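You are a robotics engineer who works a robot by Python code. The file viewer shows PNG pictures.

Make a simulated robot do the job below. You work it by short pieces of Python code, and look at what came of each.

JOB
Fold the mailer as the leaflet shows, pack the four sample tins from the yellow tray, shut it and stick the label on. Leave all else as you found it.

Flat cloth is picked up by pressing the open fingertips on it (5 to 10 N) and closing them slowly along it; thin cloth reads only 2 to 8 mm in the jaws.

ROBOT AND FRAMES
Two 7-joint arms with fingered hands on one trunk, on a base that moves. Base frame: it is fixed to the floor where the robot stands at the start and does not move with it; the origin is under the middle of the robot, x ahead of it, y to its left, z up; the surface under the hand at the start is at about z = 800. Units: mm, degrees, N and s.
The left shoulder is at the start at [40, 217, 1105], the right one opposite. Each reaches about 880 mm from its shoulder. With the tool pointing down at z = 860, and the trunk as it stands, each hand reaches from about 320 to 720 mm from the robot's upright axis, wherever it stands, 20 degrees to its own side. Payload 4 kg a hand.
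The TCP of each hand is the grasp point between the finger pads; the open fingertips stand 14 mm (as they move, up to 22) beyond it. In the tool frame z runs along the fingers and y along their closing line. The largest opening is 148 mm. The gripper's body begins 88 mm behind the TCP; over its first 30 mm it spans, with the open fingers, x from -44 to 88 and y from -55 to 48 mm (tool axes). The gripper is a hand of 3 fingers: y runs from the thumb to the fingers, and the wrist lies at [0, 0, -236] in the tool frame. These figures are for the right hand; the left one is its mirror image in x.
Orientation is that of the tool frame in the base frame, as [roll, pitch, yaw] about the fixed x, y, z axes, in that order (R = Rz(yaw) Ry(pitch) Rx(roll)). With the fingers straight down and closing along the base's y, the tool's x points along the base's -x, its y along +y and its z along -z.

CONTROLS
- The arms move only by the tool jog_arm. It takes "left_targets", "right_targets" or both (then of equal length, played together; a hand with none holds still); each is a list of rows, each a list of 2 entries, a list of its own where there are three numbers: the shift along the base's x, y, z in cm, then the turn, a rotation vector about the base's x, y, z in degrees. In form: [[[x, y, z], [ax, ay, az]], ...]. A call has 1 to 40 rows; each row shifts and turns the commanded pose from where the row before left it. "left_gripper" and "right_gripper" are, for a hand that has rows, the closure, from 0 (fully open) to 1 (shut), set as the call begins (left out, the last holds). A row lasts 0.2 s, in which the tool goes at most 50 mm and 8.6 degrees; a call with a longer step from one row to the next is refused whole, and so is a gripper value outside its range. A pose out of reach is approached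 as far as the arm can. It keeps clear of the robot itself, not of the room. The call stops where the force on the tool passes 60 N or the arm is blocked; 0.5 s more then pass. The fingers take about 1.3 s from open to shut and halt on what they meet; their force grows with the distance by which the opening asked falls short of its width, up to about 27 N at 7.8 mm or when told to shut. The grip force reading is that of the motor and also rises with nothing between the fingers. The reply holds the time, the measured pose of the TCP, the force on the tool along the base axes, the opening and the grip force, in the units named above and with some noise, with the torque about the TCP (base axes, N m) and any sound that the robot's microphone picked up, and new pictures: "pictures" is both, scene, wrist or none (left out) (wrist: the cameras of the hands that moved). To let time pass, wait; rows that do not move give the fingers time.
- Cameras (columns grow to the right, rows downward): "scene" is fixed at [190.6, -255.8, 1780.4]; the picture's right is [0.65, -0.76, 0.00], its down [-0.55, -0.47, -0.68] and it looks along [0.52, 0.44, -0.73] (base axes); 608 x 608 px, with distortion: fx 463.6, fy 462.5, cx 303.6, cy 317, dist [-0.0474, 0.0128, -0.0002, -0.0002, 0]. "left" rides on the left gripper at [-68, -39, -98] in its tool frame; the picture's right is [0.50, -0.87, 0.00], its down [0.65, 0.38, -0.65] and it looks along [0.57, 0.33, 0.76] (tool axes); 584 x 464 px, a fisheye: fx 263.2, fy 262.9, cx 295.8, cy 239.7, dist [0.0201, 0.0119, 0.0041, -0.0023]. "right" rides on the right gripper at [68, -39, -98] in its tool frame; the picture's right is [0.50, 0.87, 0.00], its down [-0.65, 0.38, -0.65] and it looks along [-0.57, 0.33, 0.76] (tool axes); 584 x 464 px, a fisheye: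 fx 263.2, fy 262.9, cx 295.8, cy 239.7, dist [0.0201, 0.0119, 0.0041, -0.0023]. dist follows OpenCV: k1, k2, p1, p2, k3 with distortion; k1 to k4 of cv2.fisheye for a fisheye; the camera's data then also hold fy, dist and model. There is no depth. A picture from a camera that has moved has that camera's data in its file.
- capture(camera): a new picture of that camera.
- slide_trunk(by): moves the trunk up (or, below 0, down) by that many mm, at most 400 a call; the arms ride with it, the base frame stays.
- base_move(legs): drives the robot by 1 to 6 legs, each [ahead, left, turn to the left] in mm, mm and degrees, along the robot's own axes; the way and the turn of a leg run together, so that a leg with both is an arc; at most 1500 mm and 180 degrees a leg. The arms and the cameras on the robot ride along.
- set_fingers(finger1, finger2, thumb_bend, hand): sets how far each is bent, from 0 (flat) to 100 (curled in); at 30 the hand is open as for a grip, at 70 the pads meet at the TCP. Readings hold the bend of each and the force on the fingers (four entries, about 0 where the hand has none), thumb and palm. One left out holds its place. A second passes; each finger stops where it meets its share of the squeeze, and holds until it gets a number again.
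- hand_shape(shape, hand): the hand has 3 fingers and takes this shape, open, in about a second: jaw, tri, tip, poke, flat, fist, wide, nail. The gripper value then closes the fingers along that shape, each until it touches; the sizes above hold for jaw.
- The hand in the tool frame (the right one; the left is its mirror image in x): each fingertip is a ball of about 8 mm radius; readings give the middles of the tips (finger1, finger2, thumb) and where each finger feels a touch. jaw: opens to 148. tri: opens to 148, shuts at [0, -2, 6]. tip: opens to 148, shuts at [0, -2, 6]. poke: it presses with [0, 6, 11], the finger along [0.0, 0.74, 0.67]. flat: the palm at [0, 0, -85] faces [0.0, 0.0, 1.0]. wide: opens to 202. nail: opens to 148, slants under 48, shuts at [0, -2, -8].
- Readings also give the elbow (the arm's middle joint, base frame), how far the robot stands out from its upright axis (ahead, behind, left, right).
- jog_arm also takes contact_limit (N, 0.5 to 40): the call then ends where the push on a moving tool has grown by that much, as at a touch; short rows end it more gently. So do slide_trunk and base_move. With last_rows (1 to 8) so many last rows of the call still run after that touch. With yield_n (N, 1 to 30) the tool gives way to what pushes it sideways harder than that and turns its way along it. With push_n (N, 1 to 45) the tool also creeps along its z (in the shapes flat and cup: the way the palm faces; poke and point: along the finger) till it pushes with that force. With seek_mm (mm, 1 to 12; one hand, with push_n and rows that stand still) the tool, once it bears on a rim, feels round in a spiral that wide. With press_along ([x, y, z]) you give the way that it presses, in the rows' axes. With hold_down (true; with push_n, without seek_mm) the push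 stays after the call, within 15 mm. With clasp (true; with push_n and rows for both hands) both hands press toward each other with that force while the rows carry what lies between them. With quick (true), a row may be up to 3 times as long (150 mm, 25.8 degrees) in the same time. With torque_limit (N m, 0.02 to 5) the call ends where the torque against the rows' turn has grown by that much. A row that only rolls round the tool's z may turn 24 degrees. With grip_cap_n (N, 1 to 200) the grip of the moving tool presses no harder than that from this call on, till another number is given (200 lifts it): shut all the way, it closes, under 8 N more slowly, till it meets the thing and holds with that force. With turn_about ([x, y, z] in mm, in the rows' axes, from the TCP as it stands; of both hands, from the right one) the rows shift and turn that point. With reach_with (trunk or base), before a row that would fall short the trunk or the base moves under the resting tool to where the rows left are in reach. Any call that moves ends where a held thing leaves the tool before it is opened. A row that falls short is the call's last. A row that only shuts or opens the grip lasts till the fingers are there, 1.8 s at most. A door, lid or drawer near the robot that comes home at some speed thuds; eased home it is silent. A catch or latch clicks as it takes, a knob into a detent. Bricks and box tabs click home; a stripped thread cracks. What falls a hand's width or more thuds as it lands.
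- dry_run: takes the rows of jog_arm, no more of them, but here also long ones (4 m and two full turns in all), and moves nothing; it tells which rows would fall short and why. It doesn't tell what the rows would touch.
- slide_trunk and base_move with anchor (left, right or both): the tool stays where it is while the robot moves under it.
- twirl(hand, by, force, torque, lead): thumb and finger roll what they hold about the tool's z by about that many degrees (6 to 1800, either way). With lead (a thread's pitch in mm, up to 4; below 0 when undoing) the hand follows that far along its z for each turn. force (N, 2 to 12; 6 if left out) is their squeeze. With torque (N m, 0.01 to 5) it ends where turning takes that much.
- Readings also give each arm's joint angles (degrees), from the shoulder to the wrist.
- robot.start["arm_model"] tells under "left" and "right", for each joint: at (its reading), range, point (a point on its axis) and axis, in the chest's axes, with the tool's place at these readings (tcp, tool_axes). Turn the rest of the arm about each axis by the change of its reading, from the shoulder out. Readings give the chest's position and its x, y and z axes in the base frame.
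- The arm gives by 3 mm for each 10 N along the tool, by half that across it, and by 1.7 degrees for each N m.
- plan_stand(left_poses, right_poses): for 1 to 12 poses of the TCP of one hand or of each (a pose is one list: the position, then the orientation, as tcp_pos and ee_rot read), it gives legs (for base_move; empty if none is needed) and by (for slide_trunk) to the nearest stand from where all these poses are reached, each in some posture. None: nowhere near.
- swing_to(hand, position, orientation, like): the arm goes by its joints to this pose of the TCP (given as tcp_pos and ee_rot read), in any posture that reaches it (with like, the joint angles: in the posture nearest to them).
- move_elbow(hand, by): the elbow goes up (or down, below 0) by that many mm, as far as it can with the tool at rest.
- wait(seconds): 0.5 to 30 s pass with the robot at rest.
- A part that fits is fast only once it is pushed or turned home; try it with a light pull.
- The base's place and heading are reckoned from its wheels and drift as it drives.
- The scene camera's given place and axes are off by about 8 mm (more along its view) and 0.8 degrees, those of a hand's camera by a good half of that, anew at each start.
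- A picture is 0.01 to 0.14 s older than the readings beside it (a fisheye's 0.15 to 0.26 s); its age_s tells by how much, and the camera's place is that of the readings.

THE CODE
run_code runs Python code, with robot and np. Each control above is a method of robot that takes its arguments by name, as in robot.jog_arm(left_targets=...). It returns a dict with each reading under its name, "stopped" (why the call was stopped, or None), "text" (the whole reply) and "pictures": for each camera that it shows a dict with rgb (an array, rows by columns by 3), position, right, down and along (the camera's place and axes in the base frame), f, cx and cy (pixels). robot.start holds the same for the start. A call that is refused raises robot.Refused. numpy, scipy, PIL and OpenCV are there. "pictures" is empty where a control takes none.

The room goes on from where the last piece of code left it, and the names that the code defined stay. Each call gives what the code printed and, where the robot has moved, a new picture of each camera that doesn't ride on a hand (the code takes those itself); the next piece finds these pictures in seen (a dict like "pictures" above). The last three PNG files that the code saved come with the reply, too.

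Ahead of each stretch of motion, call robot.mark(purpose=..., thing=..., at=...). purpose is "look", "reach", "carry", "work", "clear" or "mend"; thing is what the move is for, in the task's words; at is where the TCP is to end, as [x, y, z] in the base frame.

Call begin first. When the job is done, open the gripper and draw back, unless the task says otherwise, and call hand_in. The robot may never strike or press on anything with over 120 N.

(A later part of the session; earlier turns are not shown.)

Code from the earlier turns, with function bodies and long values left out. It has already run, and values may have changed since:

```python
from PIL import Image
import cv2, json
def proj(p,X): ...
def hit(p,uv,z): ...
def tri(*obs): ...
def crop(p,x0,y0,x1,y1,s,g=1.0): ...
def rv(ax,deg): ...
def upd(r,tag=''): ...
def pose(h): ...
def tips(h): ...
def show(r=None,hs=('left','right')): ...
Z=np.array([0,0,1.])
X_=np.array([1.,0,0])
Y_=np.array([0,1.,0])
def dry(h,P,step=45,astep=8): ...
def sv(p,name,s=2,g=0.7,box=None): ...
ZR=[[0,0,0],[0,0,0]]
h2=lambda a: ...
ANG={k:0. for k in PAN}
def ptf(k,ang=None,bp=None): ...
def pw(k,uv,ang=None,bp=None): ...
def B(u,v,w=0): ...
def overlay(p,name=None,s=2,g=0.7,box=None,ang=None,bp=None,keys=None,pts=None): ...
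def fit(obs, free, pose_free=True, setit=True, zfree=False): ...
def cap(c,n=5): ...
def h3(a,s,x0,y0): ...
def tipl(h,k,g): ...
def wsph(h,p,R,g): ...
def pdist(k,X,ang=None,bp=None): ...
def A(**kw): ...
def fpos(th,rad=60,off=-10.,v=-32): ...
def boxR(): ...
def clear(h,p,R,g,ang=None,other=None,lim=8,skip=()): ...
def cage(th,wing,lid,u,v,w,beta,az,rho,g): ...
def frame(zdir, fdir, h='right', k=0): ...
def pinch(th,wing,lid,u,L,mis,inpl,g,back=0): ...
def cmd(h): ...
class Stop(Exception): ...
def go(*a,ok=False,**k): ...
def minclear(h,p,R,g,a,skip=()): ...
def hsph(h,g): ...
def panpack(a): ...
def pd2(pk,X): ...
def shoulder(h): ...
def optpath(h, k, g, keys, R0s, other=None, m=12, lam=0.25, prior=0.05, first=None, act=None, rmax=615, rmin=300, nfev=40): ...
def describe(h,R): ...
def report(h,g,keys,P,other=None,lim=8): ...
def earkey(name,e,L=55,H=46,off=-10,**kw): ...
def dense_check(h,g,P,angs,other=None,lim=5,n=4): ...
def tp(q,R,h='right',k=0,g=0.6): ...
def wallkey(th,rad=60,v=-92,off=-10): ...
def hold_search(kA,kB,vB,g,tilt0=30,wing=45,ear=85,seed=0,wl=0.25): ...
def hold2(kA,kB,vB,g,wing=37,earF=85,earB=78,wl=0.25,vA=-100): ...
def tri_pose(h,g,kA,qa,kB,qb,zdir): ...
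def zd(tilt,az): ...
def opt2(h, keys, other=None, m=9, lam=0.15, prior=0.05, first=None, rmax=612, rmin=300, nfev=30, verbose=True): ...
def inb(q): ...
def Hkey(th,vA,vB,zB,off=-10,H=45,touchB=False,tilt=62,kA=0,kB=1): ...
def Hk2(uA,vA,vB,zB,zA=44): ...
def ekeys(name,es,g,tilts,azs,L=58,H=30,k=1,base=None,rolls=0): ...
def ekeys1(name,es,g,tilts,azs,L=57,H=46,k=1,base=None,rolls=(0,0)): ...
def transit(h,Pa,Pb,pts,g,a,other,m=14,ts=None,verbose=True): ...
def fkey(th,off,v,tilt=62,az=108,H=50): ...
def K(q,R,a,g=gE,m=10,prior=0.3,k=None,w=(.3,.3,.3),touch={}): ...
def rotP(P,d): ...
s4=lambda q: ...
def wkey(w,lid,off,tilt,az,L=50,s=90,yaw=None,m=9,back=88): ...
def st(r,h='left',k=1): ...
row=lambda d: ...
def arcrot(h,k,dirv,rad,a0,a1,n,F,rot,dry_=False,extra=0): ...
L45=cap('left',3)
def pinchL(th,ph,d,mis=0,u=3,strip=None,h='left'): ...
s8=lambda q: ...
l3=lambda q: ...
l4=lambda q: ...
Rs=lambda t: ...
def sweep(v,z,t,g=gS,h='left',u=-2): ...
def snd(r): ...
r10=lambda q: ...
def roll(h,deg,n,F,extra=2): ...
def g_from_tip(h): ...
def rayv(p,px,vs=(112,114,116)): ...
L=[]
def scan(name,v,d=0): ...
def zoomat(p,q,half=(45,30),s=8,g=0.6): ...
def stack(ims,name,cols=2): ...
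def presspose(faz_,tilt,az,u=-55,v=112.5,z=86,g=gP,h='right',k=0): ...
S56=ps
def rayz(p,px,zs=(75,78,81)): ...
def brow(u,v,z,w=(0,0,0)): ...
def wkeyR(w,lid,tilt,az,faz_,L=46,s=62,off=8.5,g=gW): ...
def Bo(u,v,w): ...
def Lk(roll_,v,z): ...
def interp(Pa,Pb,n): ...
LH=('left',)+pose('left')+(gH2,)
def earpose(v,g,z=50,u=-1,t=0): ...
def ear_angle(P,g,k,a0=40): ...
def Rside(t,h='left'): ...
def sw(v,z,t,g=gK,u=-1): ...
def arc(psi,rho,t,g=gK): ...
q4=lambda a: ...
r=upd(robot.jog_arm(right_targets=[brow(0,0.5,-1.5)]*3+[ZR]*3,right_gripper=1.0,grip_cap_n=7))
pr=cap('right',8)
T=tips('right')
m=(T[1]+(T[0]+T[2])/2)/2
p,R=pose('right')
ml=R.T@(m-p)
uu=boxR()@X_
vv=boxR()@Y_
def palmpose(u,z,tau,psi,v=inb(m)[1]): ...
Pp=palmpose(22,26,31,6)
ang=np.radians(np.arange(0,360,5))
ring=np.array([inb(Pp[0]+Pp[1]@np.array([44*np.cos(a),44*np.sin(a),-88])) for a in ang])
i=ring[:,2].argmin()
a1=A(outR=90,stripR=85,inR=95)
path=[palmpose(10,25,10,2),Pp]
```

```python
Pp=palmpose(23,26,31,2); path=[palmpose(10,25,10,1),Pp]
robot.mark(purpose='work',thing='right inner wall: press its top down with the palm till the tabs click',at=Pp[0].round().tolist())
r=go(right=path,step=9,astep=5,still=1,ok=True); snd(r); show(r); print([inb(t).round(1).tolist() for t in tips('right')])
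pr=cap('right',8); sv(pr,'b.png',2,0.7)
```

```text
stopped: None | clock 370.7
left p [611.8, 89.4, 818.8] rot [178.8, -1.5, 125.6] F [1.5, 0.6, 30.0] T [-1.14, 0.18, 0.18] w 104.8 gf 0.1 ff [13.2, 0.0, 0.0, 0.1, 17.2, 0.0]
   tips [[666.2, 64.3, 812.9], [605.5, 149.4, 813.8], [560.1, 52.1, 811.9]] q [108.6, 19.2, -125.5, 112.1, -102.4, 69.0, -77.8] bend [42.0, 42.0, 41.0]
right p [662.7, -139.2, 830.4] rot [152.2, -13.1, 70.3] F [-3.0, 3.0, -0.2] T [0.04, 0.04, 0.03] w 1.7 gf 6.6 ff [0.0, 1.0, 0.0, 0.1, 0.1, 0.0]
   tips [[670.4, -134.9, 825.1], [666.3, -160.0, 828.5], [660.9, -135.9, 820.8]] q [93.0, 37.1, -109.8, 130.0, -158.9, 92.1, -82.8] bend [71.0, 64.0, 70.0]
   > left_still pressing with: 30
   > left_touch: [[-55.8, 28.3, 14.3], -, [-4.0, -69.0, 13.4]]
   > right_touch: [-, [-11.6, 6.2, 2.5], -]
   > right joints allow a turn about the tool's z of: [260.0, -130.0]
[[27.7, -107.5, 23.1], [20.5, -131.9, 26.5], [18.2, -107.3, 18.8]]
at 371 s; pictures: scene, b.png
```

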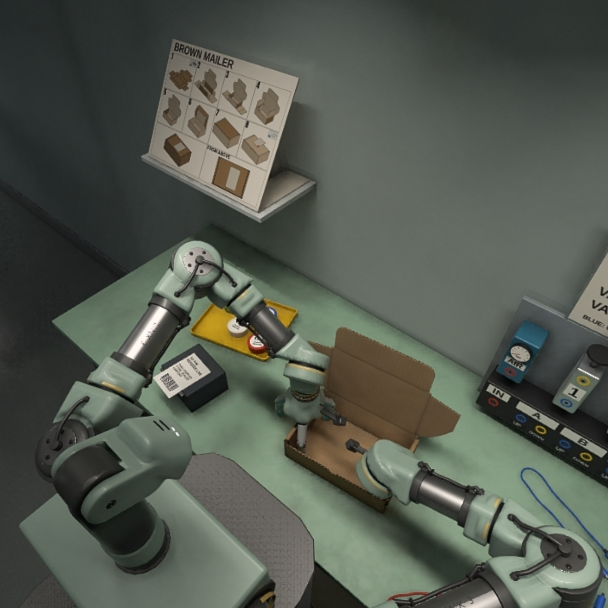

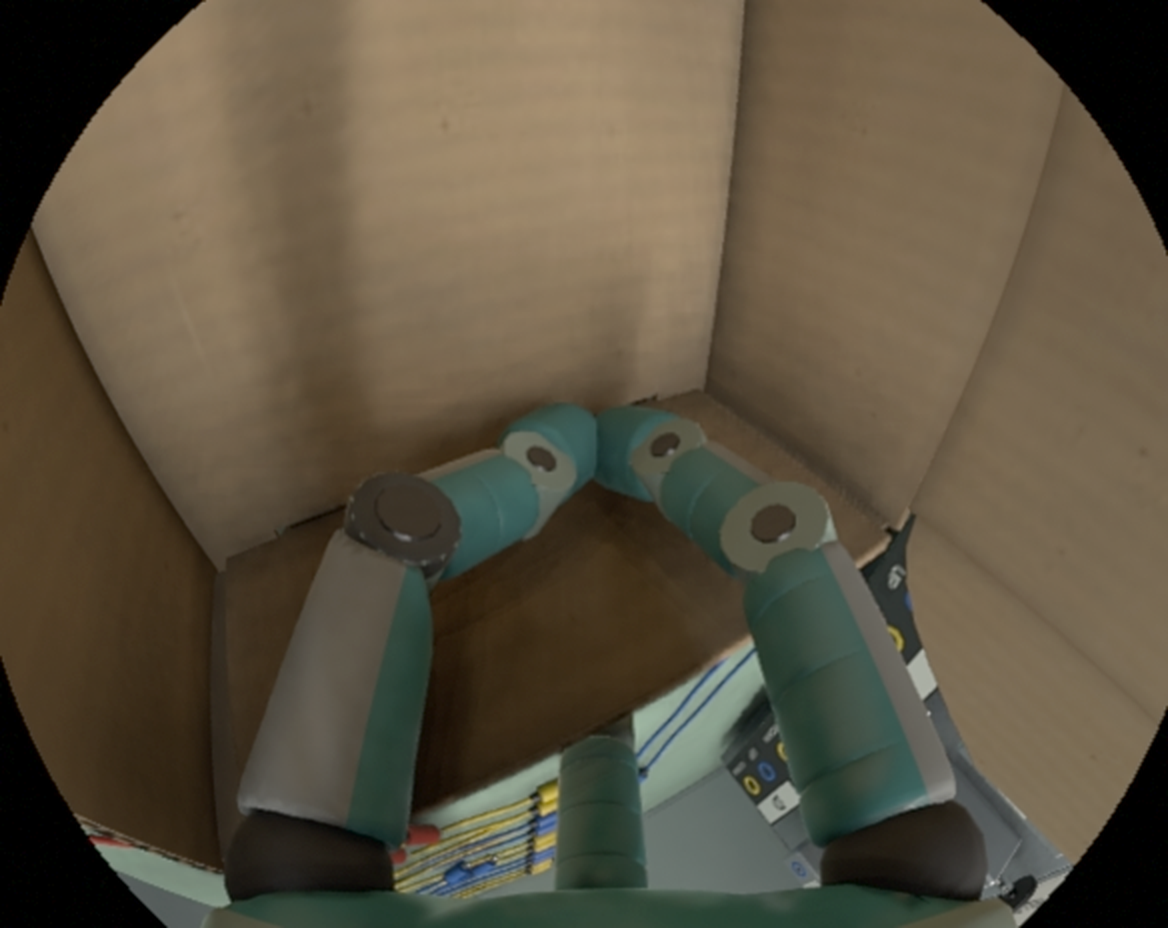

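```python
r=upd(robot.jog_arm(right_targets=[ZR]*8,right_gripper=1.0,grip_cap_n=16,push_n=22,press_along=[0,0,-1])); snd(r); show(r,('right',)); print([inb(t).round(1).tolist() for t in tips('right')])
pr=cap('right',8); sv(pr,'b.png',2,0.7); sv(pr,'a.png',6,0.6,(100,180,370,300))
```

```text
SOUND> heard: click, click
stopped: None | clock 372.7
right p [662.7, -137.4, 819.9] rot [151.4, -13.4, 70.7] F [-5.6, 0.9, 20.2] T [-0.05, -0.04, 0.05] w 1.7 gf 15.8 ff [0.1, 12.1, 0.1, 0.0, 0.0, 0.0]
   tips [[671.1, -135.7, 815.2], [667.7, -156.2, 819.6], [663.1, -135.1, 813.3]] q [91.4, 36.8, -110.6, 129.4, -161.6, 91.5, -82.0] bend [70.0, 66.0, 70.0]
   > left_mean force: [1.94, -0.89, 29.4]
   > left_still pressing with: 30
   > left_touch: [[-57.6, 28.5, 14.4], -, [-4.1, -68.9, 13.1]]
   > right_mean force: [-4.12, 0.86, 12.91]
   > right_touch: [-, [-10.4, 8.5, 2.0], -]
   > right joints allow a turn about the tool's z of: [260.0, -130.0]
   > heard: click, click
[[28.3, -108.4, 13.2], [22.3, -128.3, 17.6], [20.5, -106.9, 11.3]]
at 373 s; pictures: scene, b.png, a.png
```

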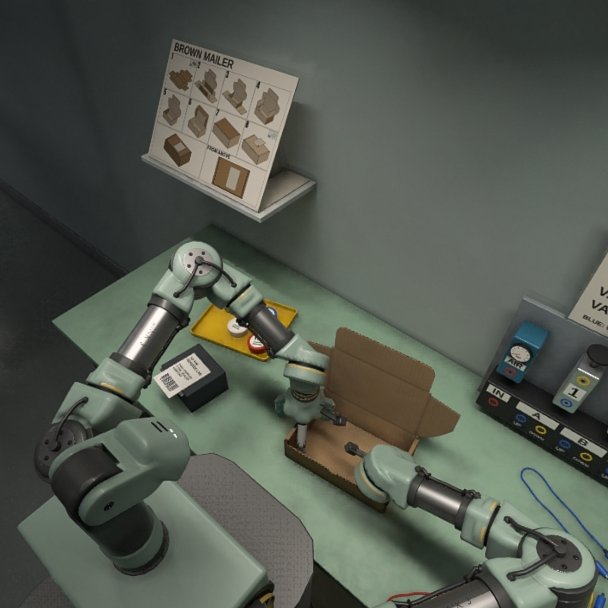

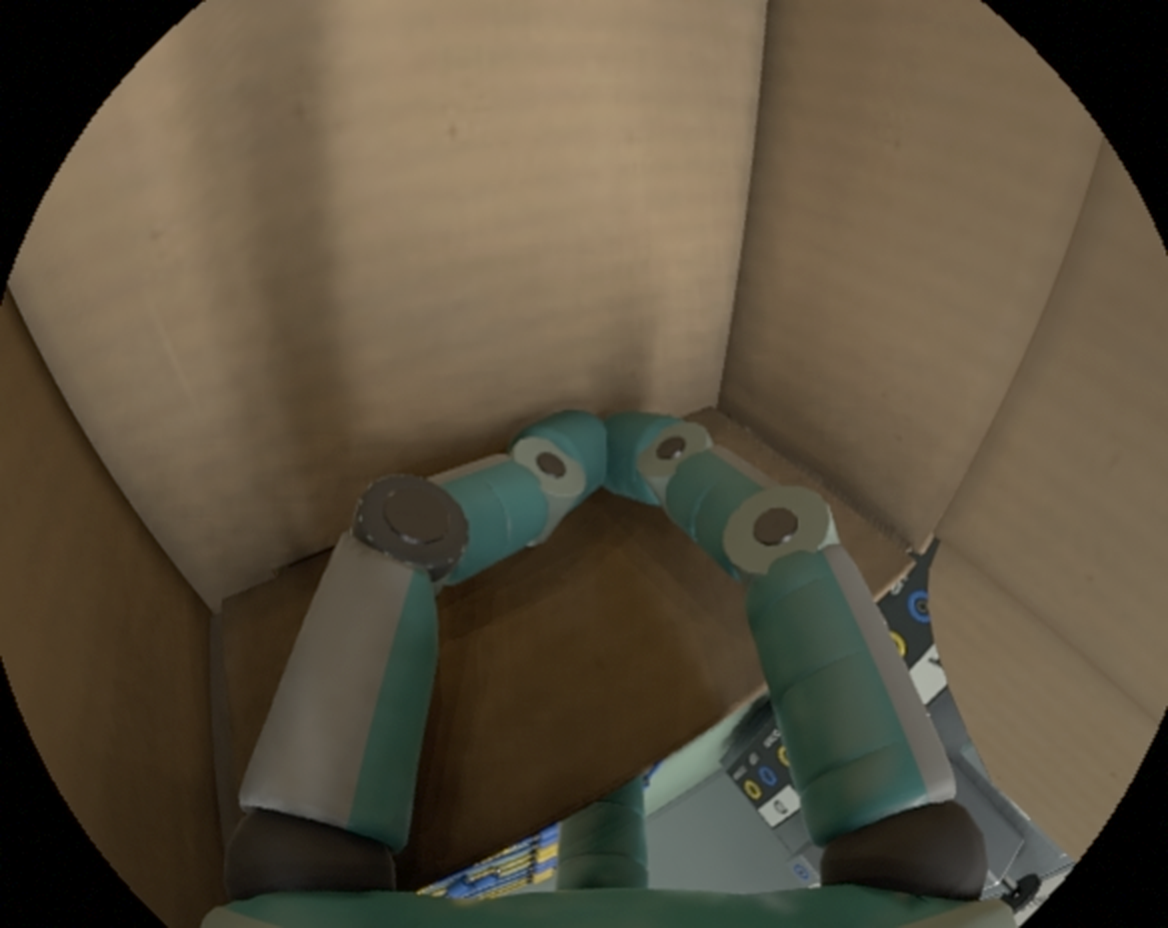

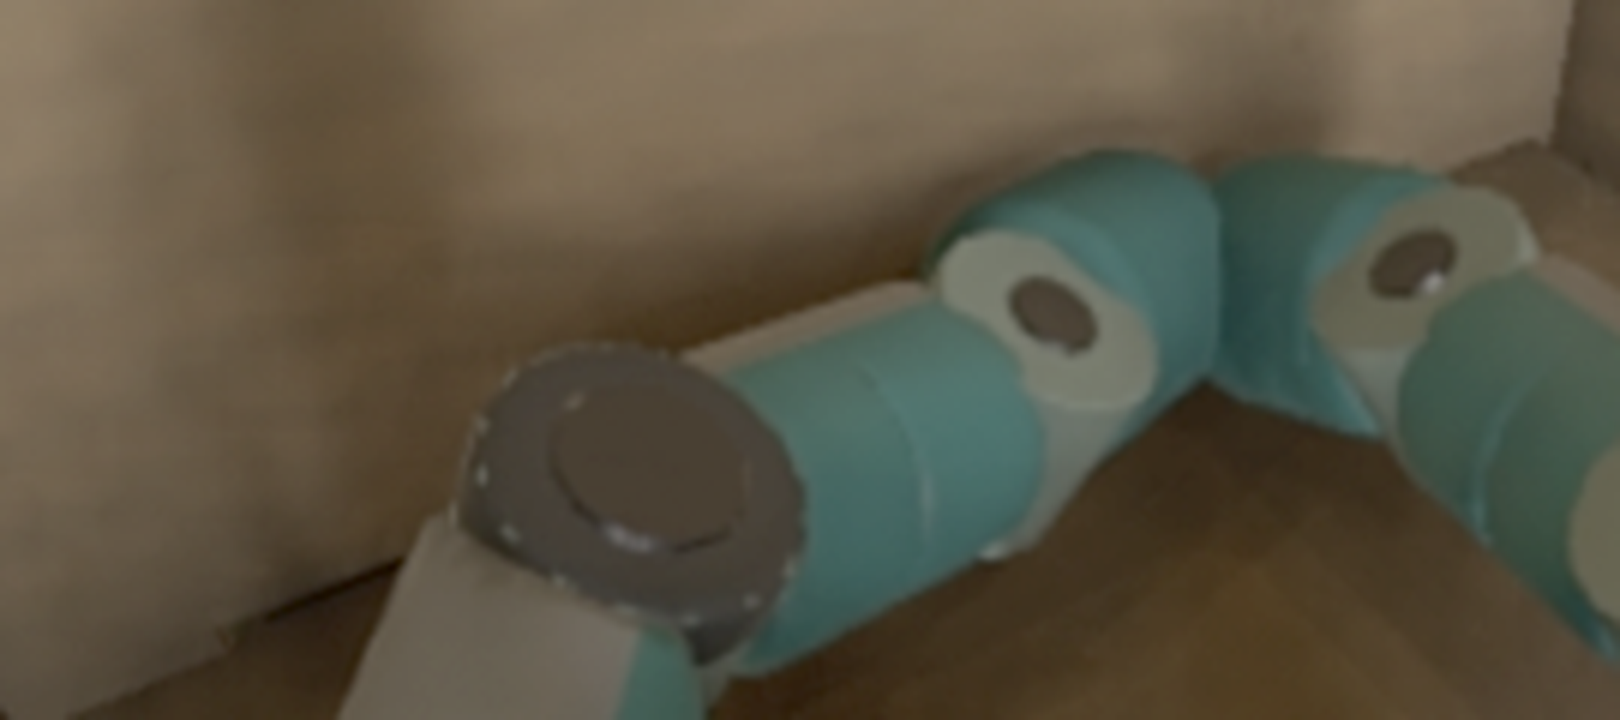

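```python
ps=cap('scene',30)
src=np.float32([[173,39],[299,76],[258,211],[149,154]]); dst=np.float32([[0,0],[1200,0],[1200,1200],[0,1200]])
up=cv2.resize(ps['rgb'].astype(np.float32),None,fx=4,fy=4,interpolation=cv2.INTER_CUBIC)
M=cv2.getPerspectiveTransform((src+0.5)*4-0.5,dst); im=cv2.warpPerspective(up,M,(1200,1200),flags=cv2.INTER_CUBIC)
im=im+0.8*(im-cv2.GaussianBlur(im,(0,0),8)); Image.fromarray(np.clip(im*1.3,0,255).astype(np.uint8)).save('a.png')
ANG.update(outR=90,stripR=90,inR=90,front=86,back=87,lid=0.5); overlay(ps,'b.png',4,0.8,(260,310,500,560))
```

```text
at 373 s; pictures: a.png, b.png
```

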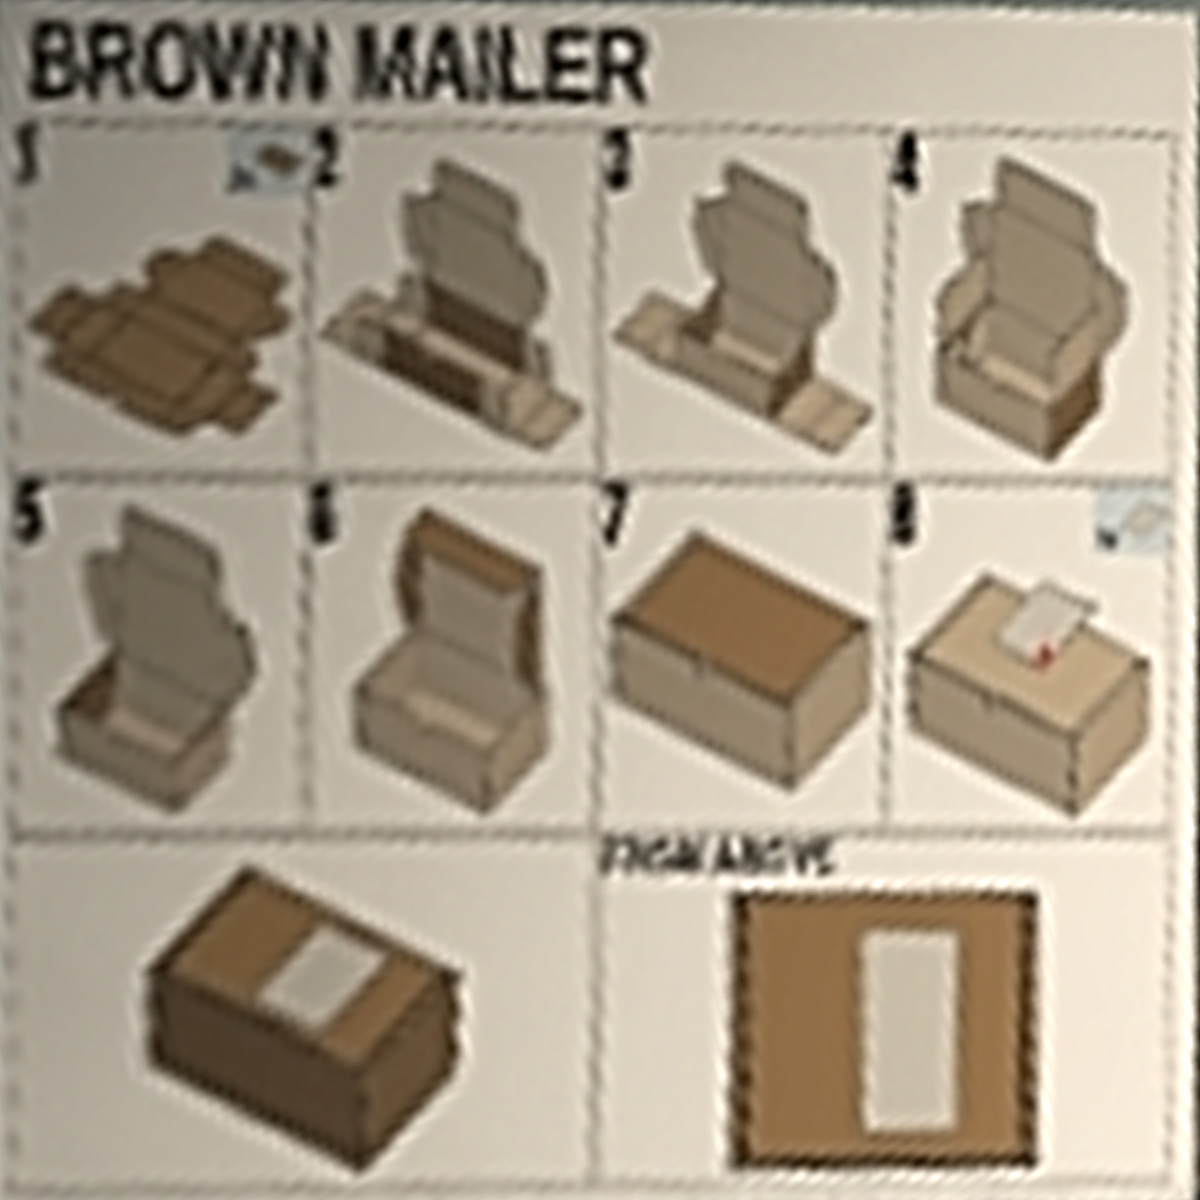

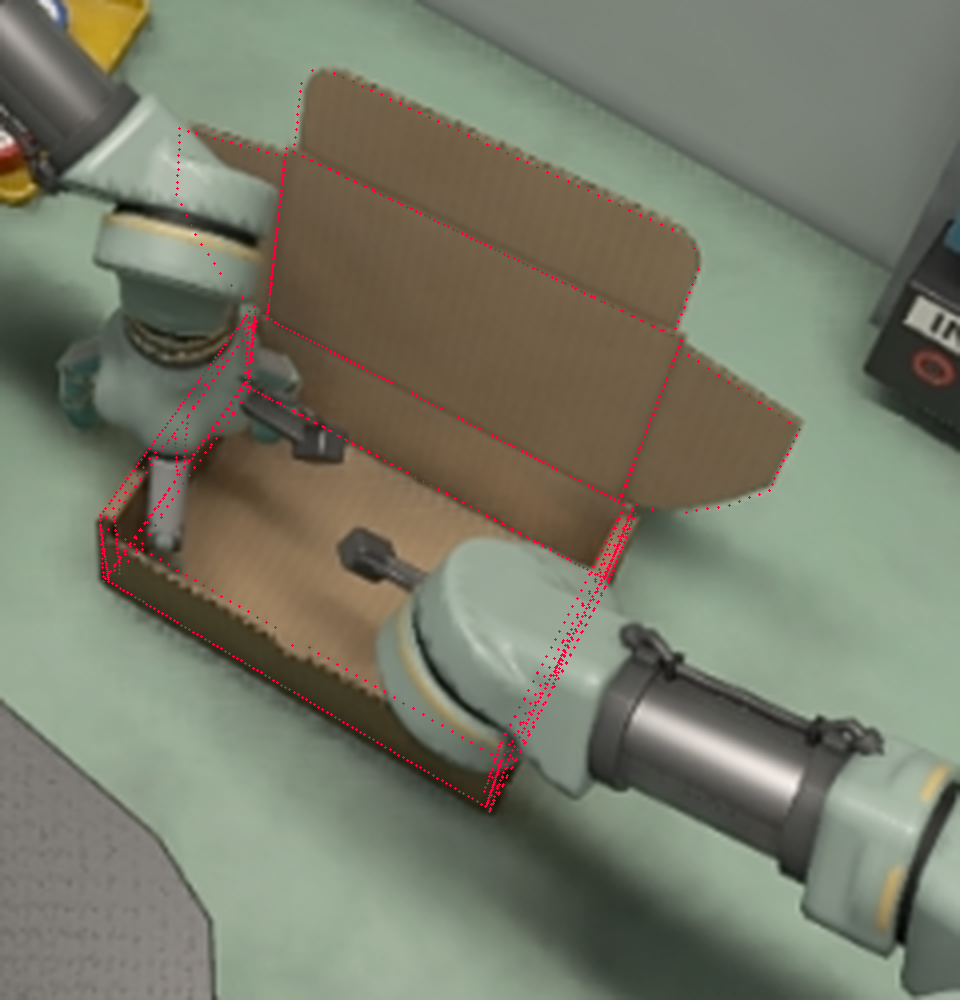

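```python
sv(ps,'a.png',9,0.8,(185,290,305,370))
pl=cap('left',8); sv(pl,'b.png',7,0.7,(135,345,275,425))
sv(L45,'c.png',6,0.7,(170,275,370,385))
print(seen['scene']['position'], S56['position'])
sc=[n for n,v in L if v['rgb'].shape[0]==608]; print(sc)
```

```text
[ 190.6 -255.8 1780.4] [ 194.9  -251.83 1774.43]
["seen['scene']", "P0['scene']", "LAST['pictures']['scene']", 'S1', "ST1['pictures']['scene']", "ST2['pictures']['scene']", 'S3', "s0['pictures']['scene']", "ST4['pictures']['scene']", "ST4b['pictures']['scene']", "ST5a['pictures']['scene']", 'S6', 'Sa', 'S11', 'S12', 'S13', 'S16', 'S18', 'S19', 'S20', 'S21', 'S22', 'S23', 'S24', 'S25', 'S26', 'S27', 'obs[0][0]', 'obs[1][0]', 'obs[2][0]', 'obs[3][0]', 'S28', 'S29', 'S30', 'S31', 'S32', 'S33', 'S34', 'S35', 'S36', 'S37', 'S38', 'S39', 'S40', 'S41', 'S42', 'S43', 'S44', 'S45', 'S46', 'S47', 'S48', 'S49', 'S50', 'S51', 'S52', 'ps']
at 373 s; pictures: a.png, b.png, c.png
```

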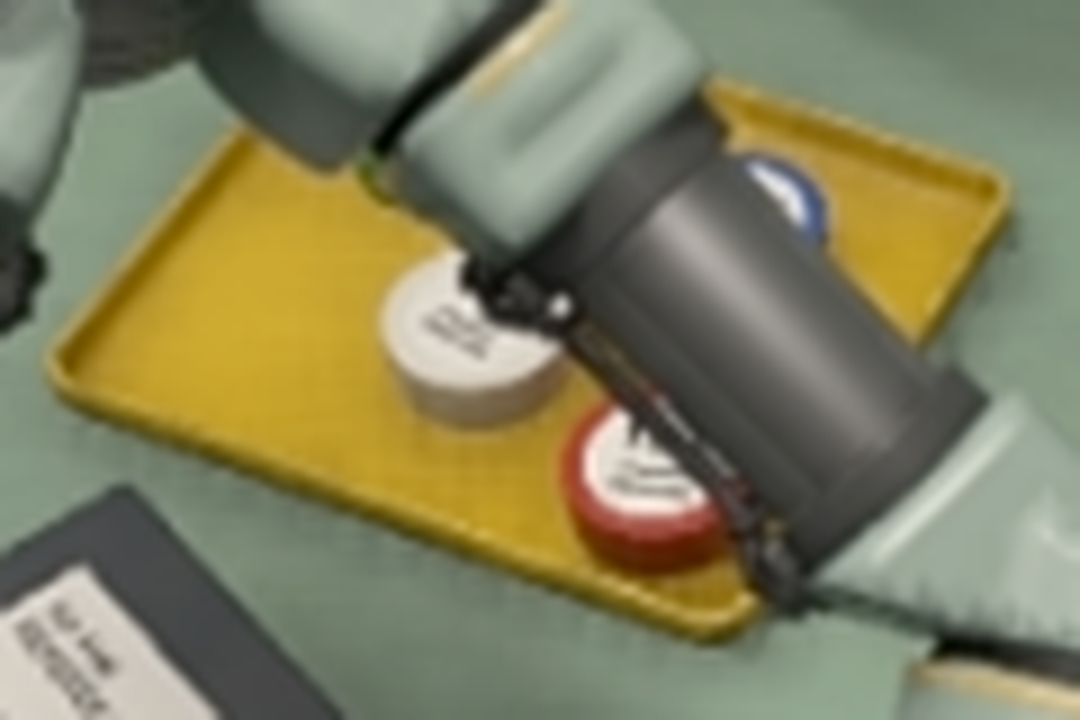

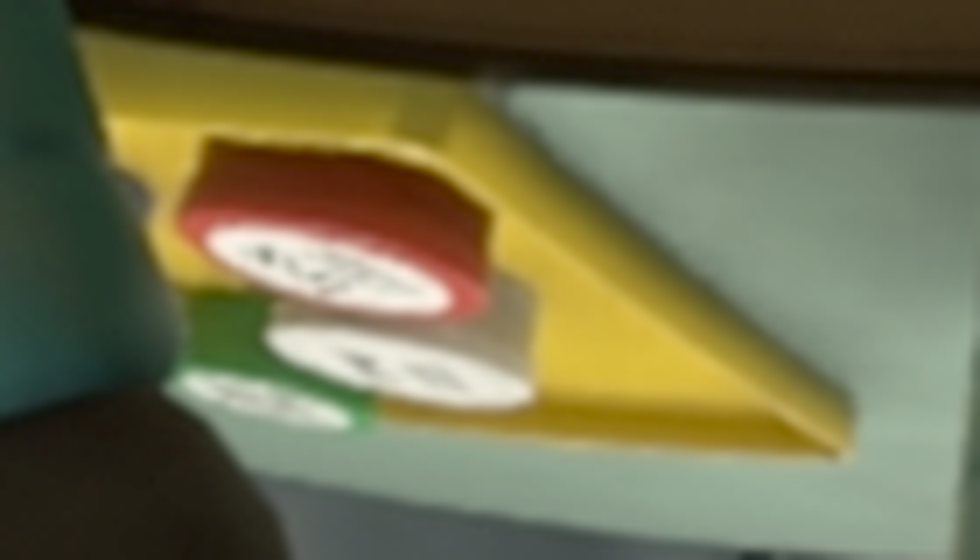

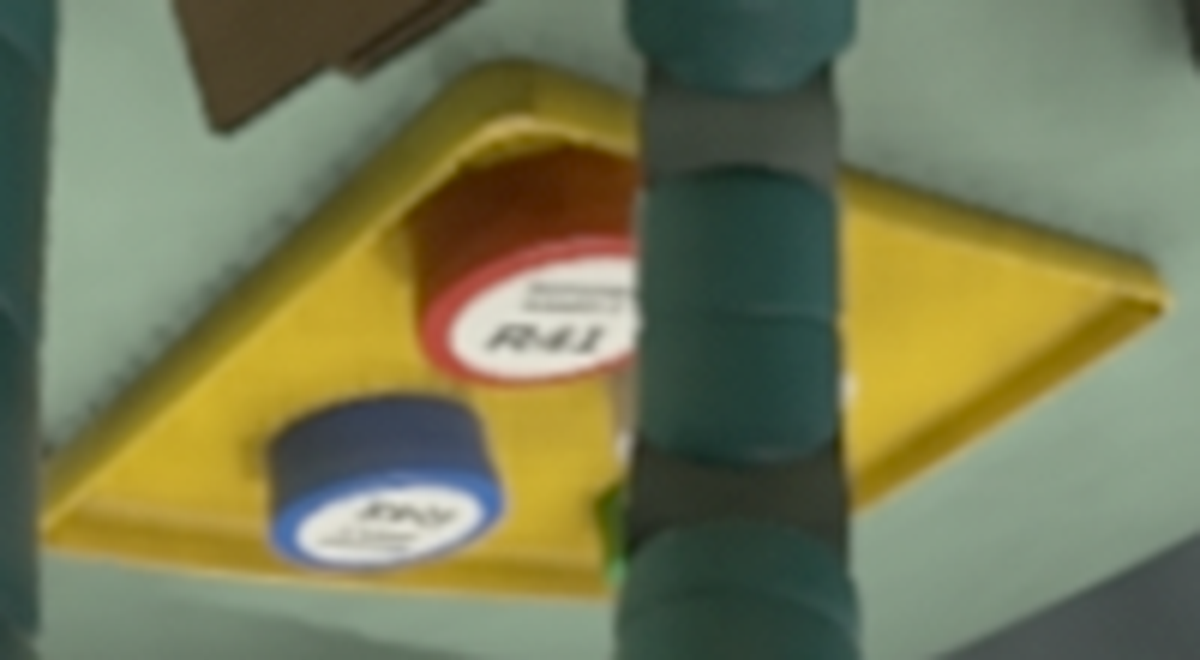

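```python
SC={n:v for n,v in L if v['rgb'].shape[0]==608}
ims=[crop(SC[n],185,290,305,370,3,0.8) for n in ['S1','S3','S6','S11','S20','S30','S36','S37','S38','S39','S40','S45']]
stack(ims,'a.png',3)
```

```text
at 373 s; pictures: a.png
```

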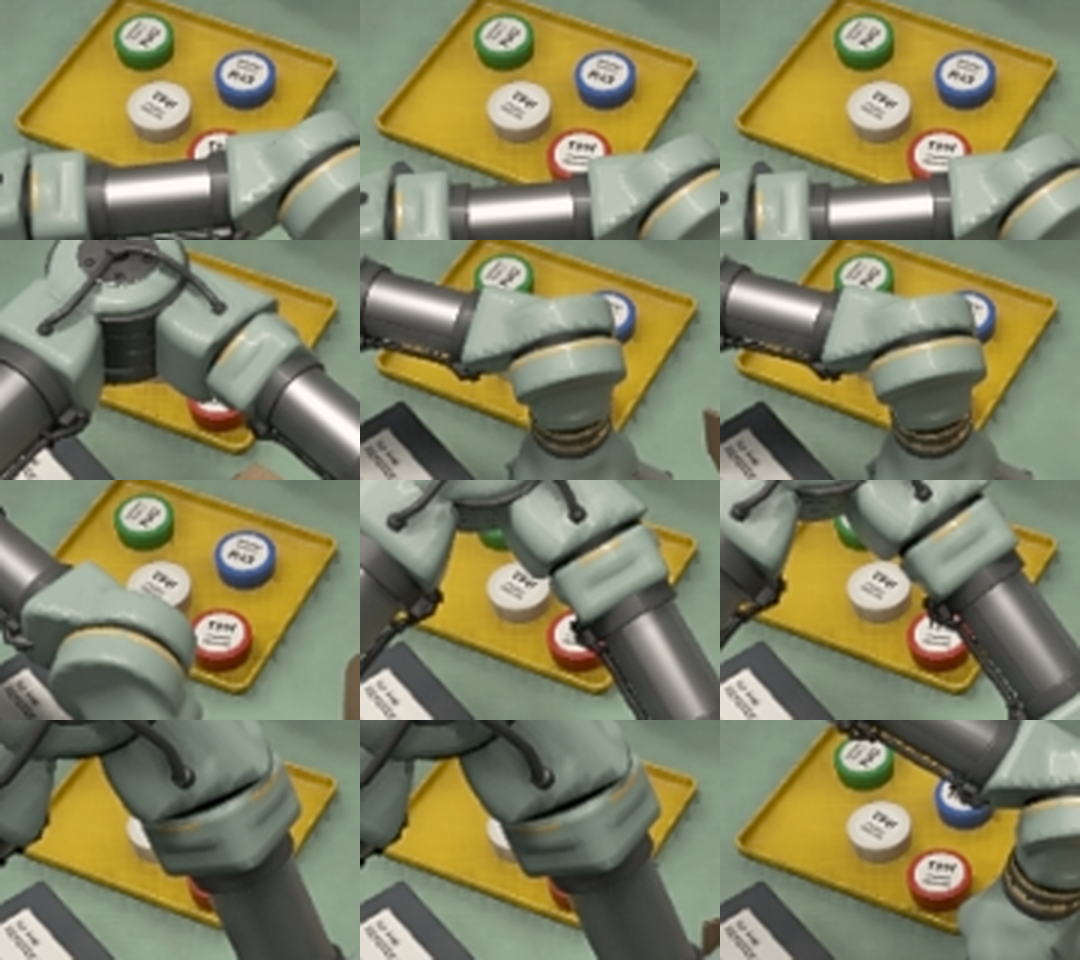

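```python
Sx=dict(ps); Sx['rgb']=SC['S45']['rgb'].copy(); Sx['rgb'][290:330]=SC['S6']['rgb'][290:330]
c3=lambda x,y:h3((x,y),3,185,290)
tops={'red':c3(940-720,873-720),'white':c3(879-720,104),'blue':c3(964-720,74),'green':c3(863-720,36)}
print('red',tri((Sx,tops['red']),(L45,h3((555,318),6,170,275)),(pl,h3((333,270),7,135,345))))
print('blue',tri((Sx,tops['blue']),(L45,h3((378,522),6,170,275))))
print('white',tri((Sx,tops['white']),(pl,h3((400,365),7,135,345))))
print('green',tri((Sx,tops['green']),(pl,h3((268,398),7,135,345))))
def circ(c,r,n=60): a=np.linspace(0,2*np.pi,n); return np.c_[c[0]+r*np.cos(a),c[1]+r*np.sin(a),np.full(n,c[2])]
def drawpts(p,pts,box,s,g=0.8,col=(255,0,255)):
    im=crop(p,*box,s,g).copy()
    for q in (proj(p,np.array(pts))+0.5-box[:2])*s-0.5:
        if abs(q).max()<5000: cv2.circle(im,(int(round(q[0])),int(round(q[1]))),1,col,-1)
    return im
TIN={k:hit(Sx,v,826) for k,v in tops.items()}; print(TIN)
pts=np.vstack([circ(c,29) for c in TIN.values()]+[circ([c[0],c[1],802],29,30) for c in TIN.values()])
Image.fromarray(drawpts(Sx,pts,(185,285,305,370),9)).save('a.png'); Image.fromarray(drawpts(L45,pts,(170,275,370,385),6)).save('b.png'); Image.fromarray(drawpts(pl,pts,(135,345,275,425),7)).save('c.png')
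```

```text
red (array([727.41, 339.09, 824.6 ]), [np.float64(1.1182736721432107), np.float64(2.395285292781081), np.float64(1.491286475323478)])
blue (array([817.7 , 392.82, 818.64]), [np.float64(1.8720760453604801), np.float64(1.872565641516256)])
white (array([734.75, 423.67, 824.14]), [np.float64(0.14835937544365035), np.float64(0.1451065651204452)])
green (array([787.37, 497.54, 824.44]), [np.float64(0.8716387904462612), np.float64(0.8708305378935617)])
{'red': array([727.1 , 339.53, 826.  ]), 'white': array([733.54, 422.37, 826.  ]), 'blue': array([811.09, 388.52, 826.  ]), 'green': array([785.44, 496.33, 826.  ])}
at 373 s; pictures: a.png, b.png, c.png
```

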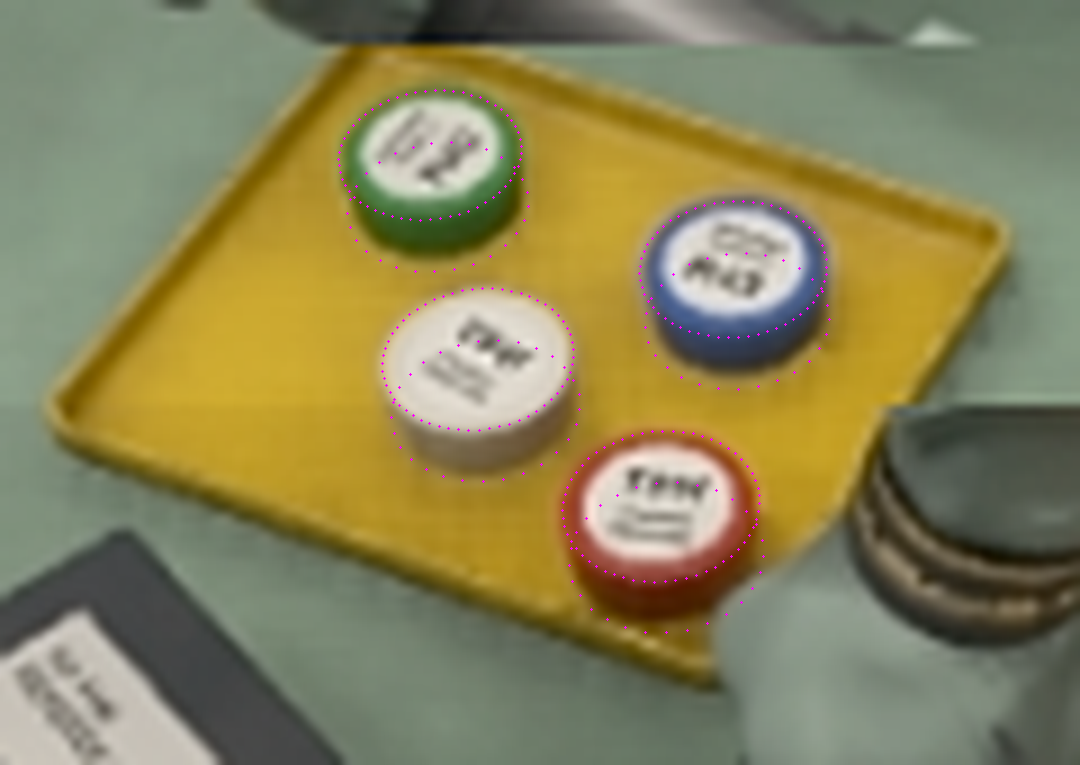

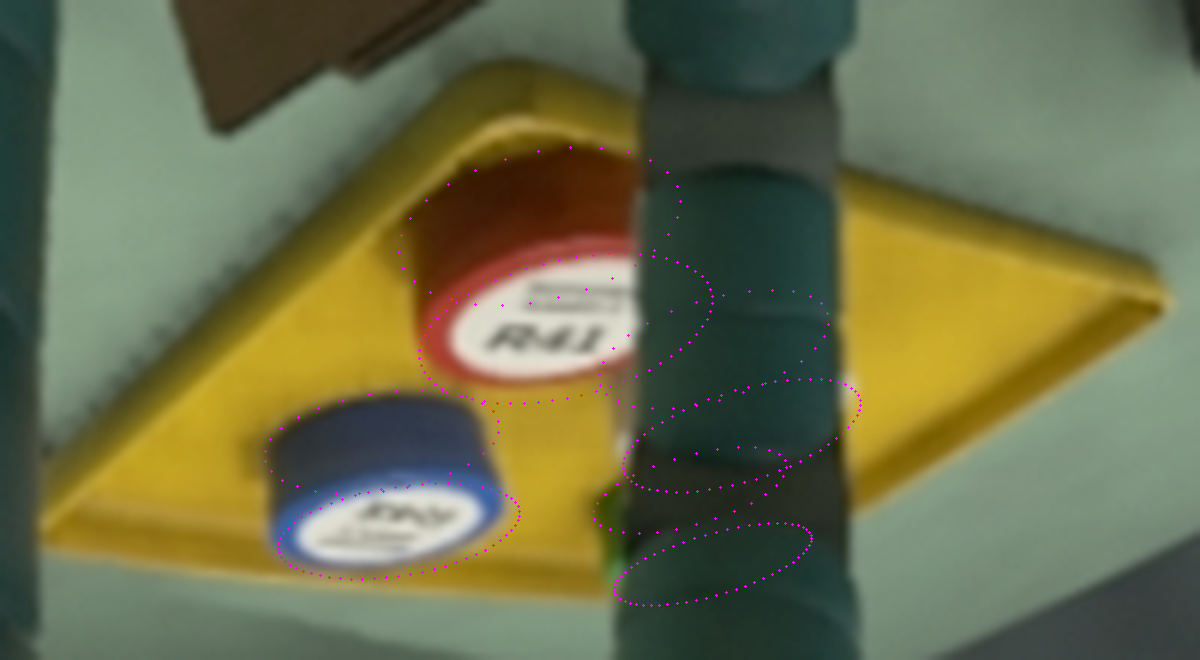

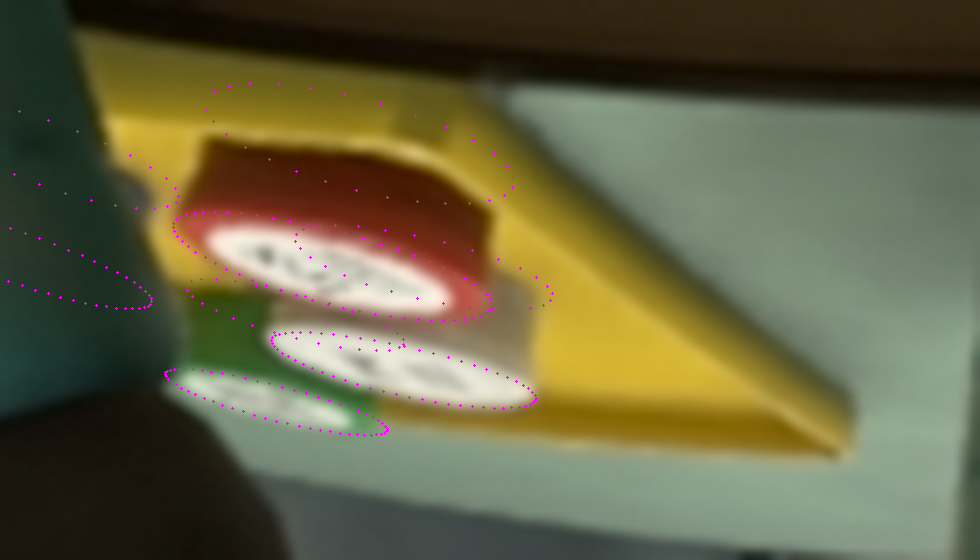

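```python
TIN={k:hit(Sx,v,823.5) for k,v in tops.items()}; print(TIN)
pr=cap('right',8); pl=cap('left',8)
obs=[(ps,'base',(-77.5,122),q4((102,584))),(ps,'front',(-151,117.5),q4((104,534))),(ps,'lid',(300,-109.5),q4((680,333))),(ps,'wingR',(272,-175),q4((802,423))),(ps,'wingR',(216,-175),q4((770,490))),(ps,'wingL',(272,175),q4((192,126))),(ps,'lid',(300,105),q4((300,148))),
(pr,'back',(151,-117.5),h2((935,537))),(pr,'base',(75.5,-111.5),h2((718,408))),(pr,'base',(-75.5,-111.5),h2((217,611))),
(pl,'base',(27-1.5,111),h2((478,389))),(pl,'base',(-27+1.5,111),h2((702,386))),(pl,'base',(54.5,111),h2((372,396)))]
fit(obs,['front','back','lid','wingL','wingR'])
overlay(ps,'b.png',4,0.8,(260,310,500,560))
RH=('right',)+pose('right')+((0.97,0.87,0.97),)
gT=0.56
def Lhor(roll,tilt=88,az=90):
    R=Rside(tilt,'left'); R=rv(Z,az-90)@R; return rv(R[:,2],roll)@R
def tkey(t,roll,gap=0,v=88,L=48,sb=128):
    a=A(tuck=t); Rt,_=ptf('tuck',a); Rl,_=ptf('lid',a)
    q=pw('tuck',(300+L,v,-10.5-gap),a); b=pw('lid',(151+sb,v,8.5+gap),a); R=Lhor(roll)
    return dict(a=a,g=gT,t=[(2,q,np.diag([0.6,0.5,2.5])@Rt.T),(1,b,np.diag([0.05,0.5,2.5])@Rl.T)],touch={'tuck':[2],'lid':[1],'wingL':[1]},init=tp(q,R,'left',2,gT),prior=0.1,m=7)
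for ro in (-45,45): R=Lhor(ro); print(ro,[(boxR().T@R@tipl('left',k,gT)).round() for k in range(3)])
```

```text
{'red': array([728.5 , 341.09, 823.5 ]), 'white': array([734.96, 424.15, 823.5 ]), 'blue': array([812.71, 390.21, 823.5 ]), 'green': array([786.99, 498.3 , 823.5 ])}
BP [629.83 -32.94   7.8  802.  ] {'front': np.float64(83.6), 'back': np.float64(80.2), 'lid': np.float64(9.1), 'wingL': np.float64(-4.4), 'wingR': np.float64(0.9)} res [0.5 1.3 1.6 1.1 1.  1.2 0.6 0.6 8.1 9.5 2.7 2.5 2.1]
-45 [array([ 39.,  -6., -11.]), array([-29.,  -5., -29.]), array([-10.,  -7.,  39.])]
45 [array([10., -7., 39.]), array([ 29.,  -5., -29.]), array([-39.,  -6., -11.])]
at 373 s; pictures: b.png
```

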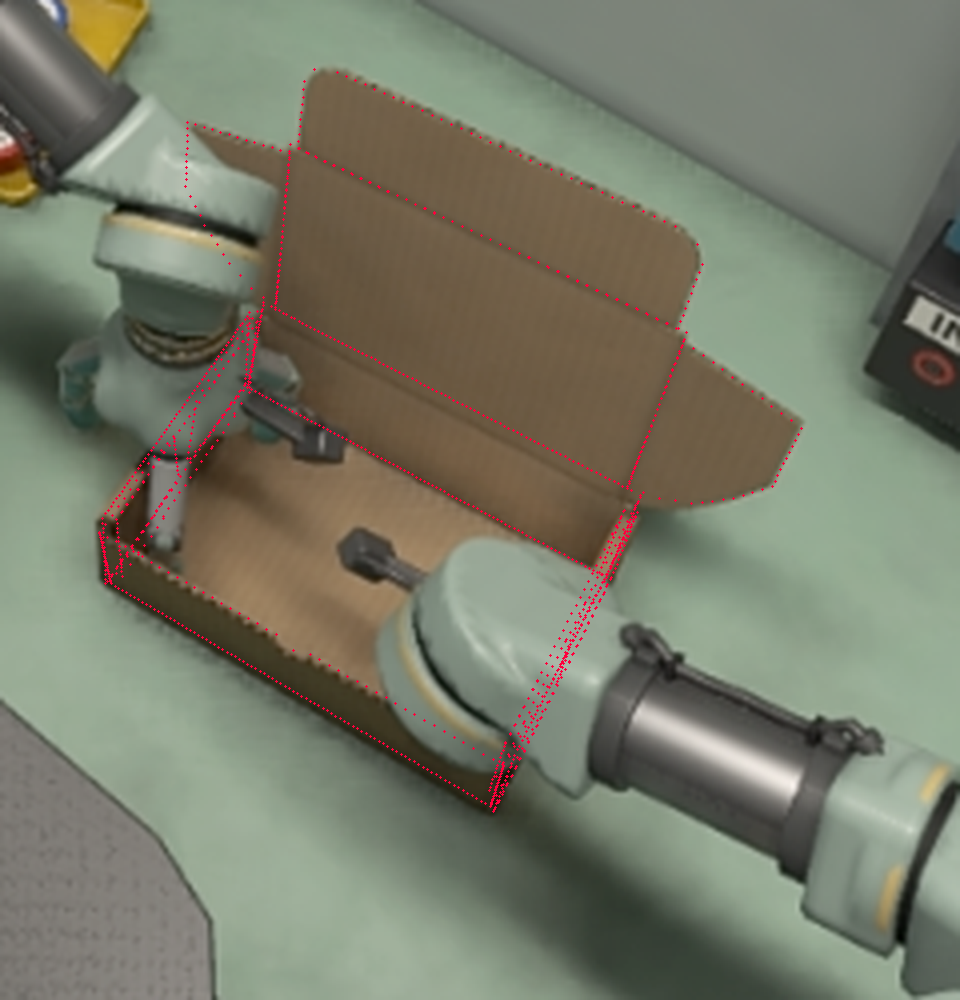

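```python
ANG.update(lid=0.5,back=86.5)
obs2=[o for o in obs if o[0] is not pr]+[(ps,'back',(151,-109.5),q4((626,504)))]
fit(obs2,['front','back','wingL','wingR'])
overlay(ps,'b.png',4,0.8,(260,310,500,560)); overlay(pr,'a.png',2,0.7)
ks=[tkey(0,-45,gap=0),tkey(25,-34),tkey(50,-22),tkey(75,-10),tkey(100,2)]
PT=opt2('left',ks,RH)
```

```text
BP [629.16 -32.     7.42 802.  ] {'front': np.float64(82.9), 'back': np.float64(86.0), 'wingL': np.float64(-5.9), 'wingR': np.float64(-3.1)} res [0.9 2.  1.2 0.5 0.6 1.4 0.8 2.6 1.5 1.  1.6]
cost 22.6
tilt 91 az 98 tips [[149, 90, 219], [80, 90, 207], [104, 91, 273]] wr [ 696  312 1031] ['lid/f1T 1', 'tuck/f2d -1']
tilt 90 az 98 tips [[142, 91, 237], [80, 90, 203], [82, 90, 274]] wr [ 684  310 1040] ['lid/f1T 1', 'tuck/f2d -0', 'wingL/f1d 5']
tilt 91 az 99 tips [[130, 91, 246], [80, 89, 197], [62, 90, 265]] wr [ 669  308 1035] ['lid/f1T 1', 'tuck/f2d -0', 'wingL/f1m 3']
tilt 92 az 103 tips [[118, 96, 244], [79, 90, 186], [48, 89, 249]] wr [ 644  305 1020] ['lid/f1T 1', 'tuck/f2d 0', 'wingL/f1m 2']
tilt 95 az 107 tips [[111, 99, 230], [78, 89, 169], [42, 88, 229]] wr [622 300 992] ['lid/f1T 1', 'tuck/f2T 1', 'wingL/f1m 2']
at 373 s; pictures: b.png, a.png
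```

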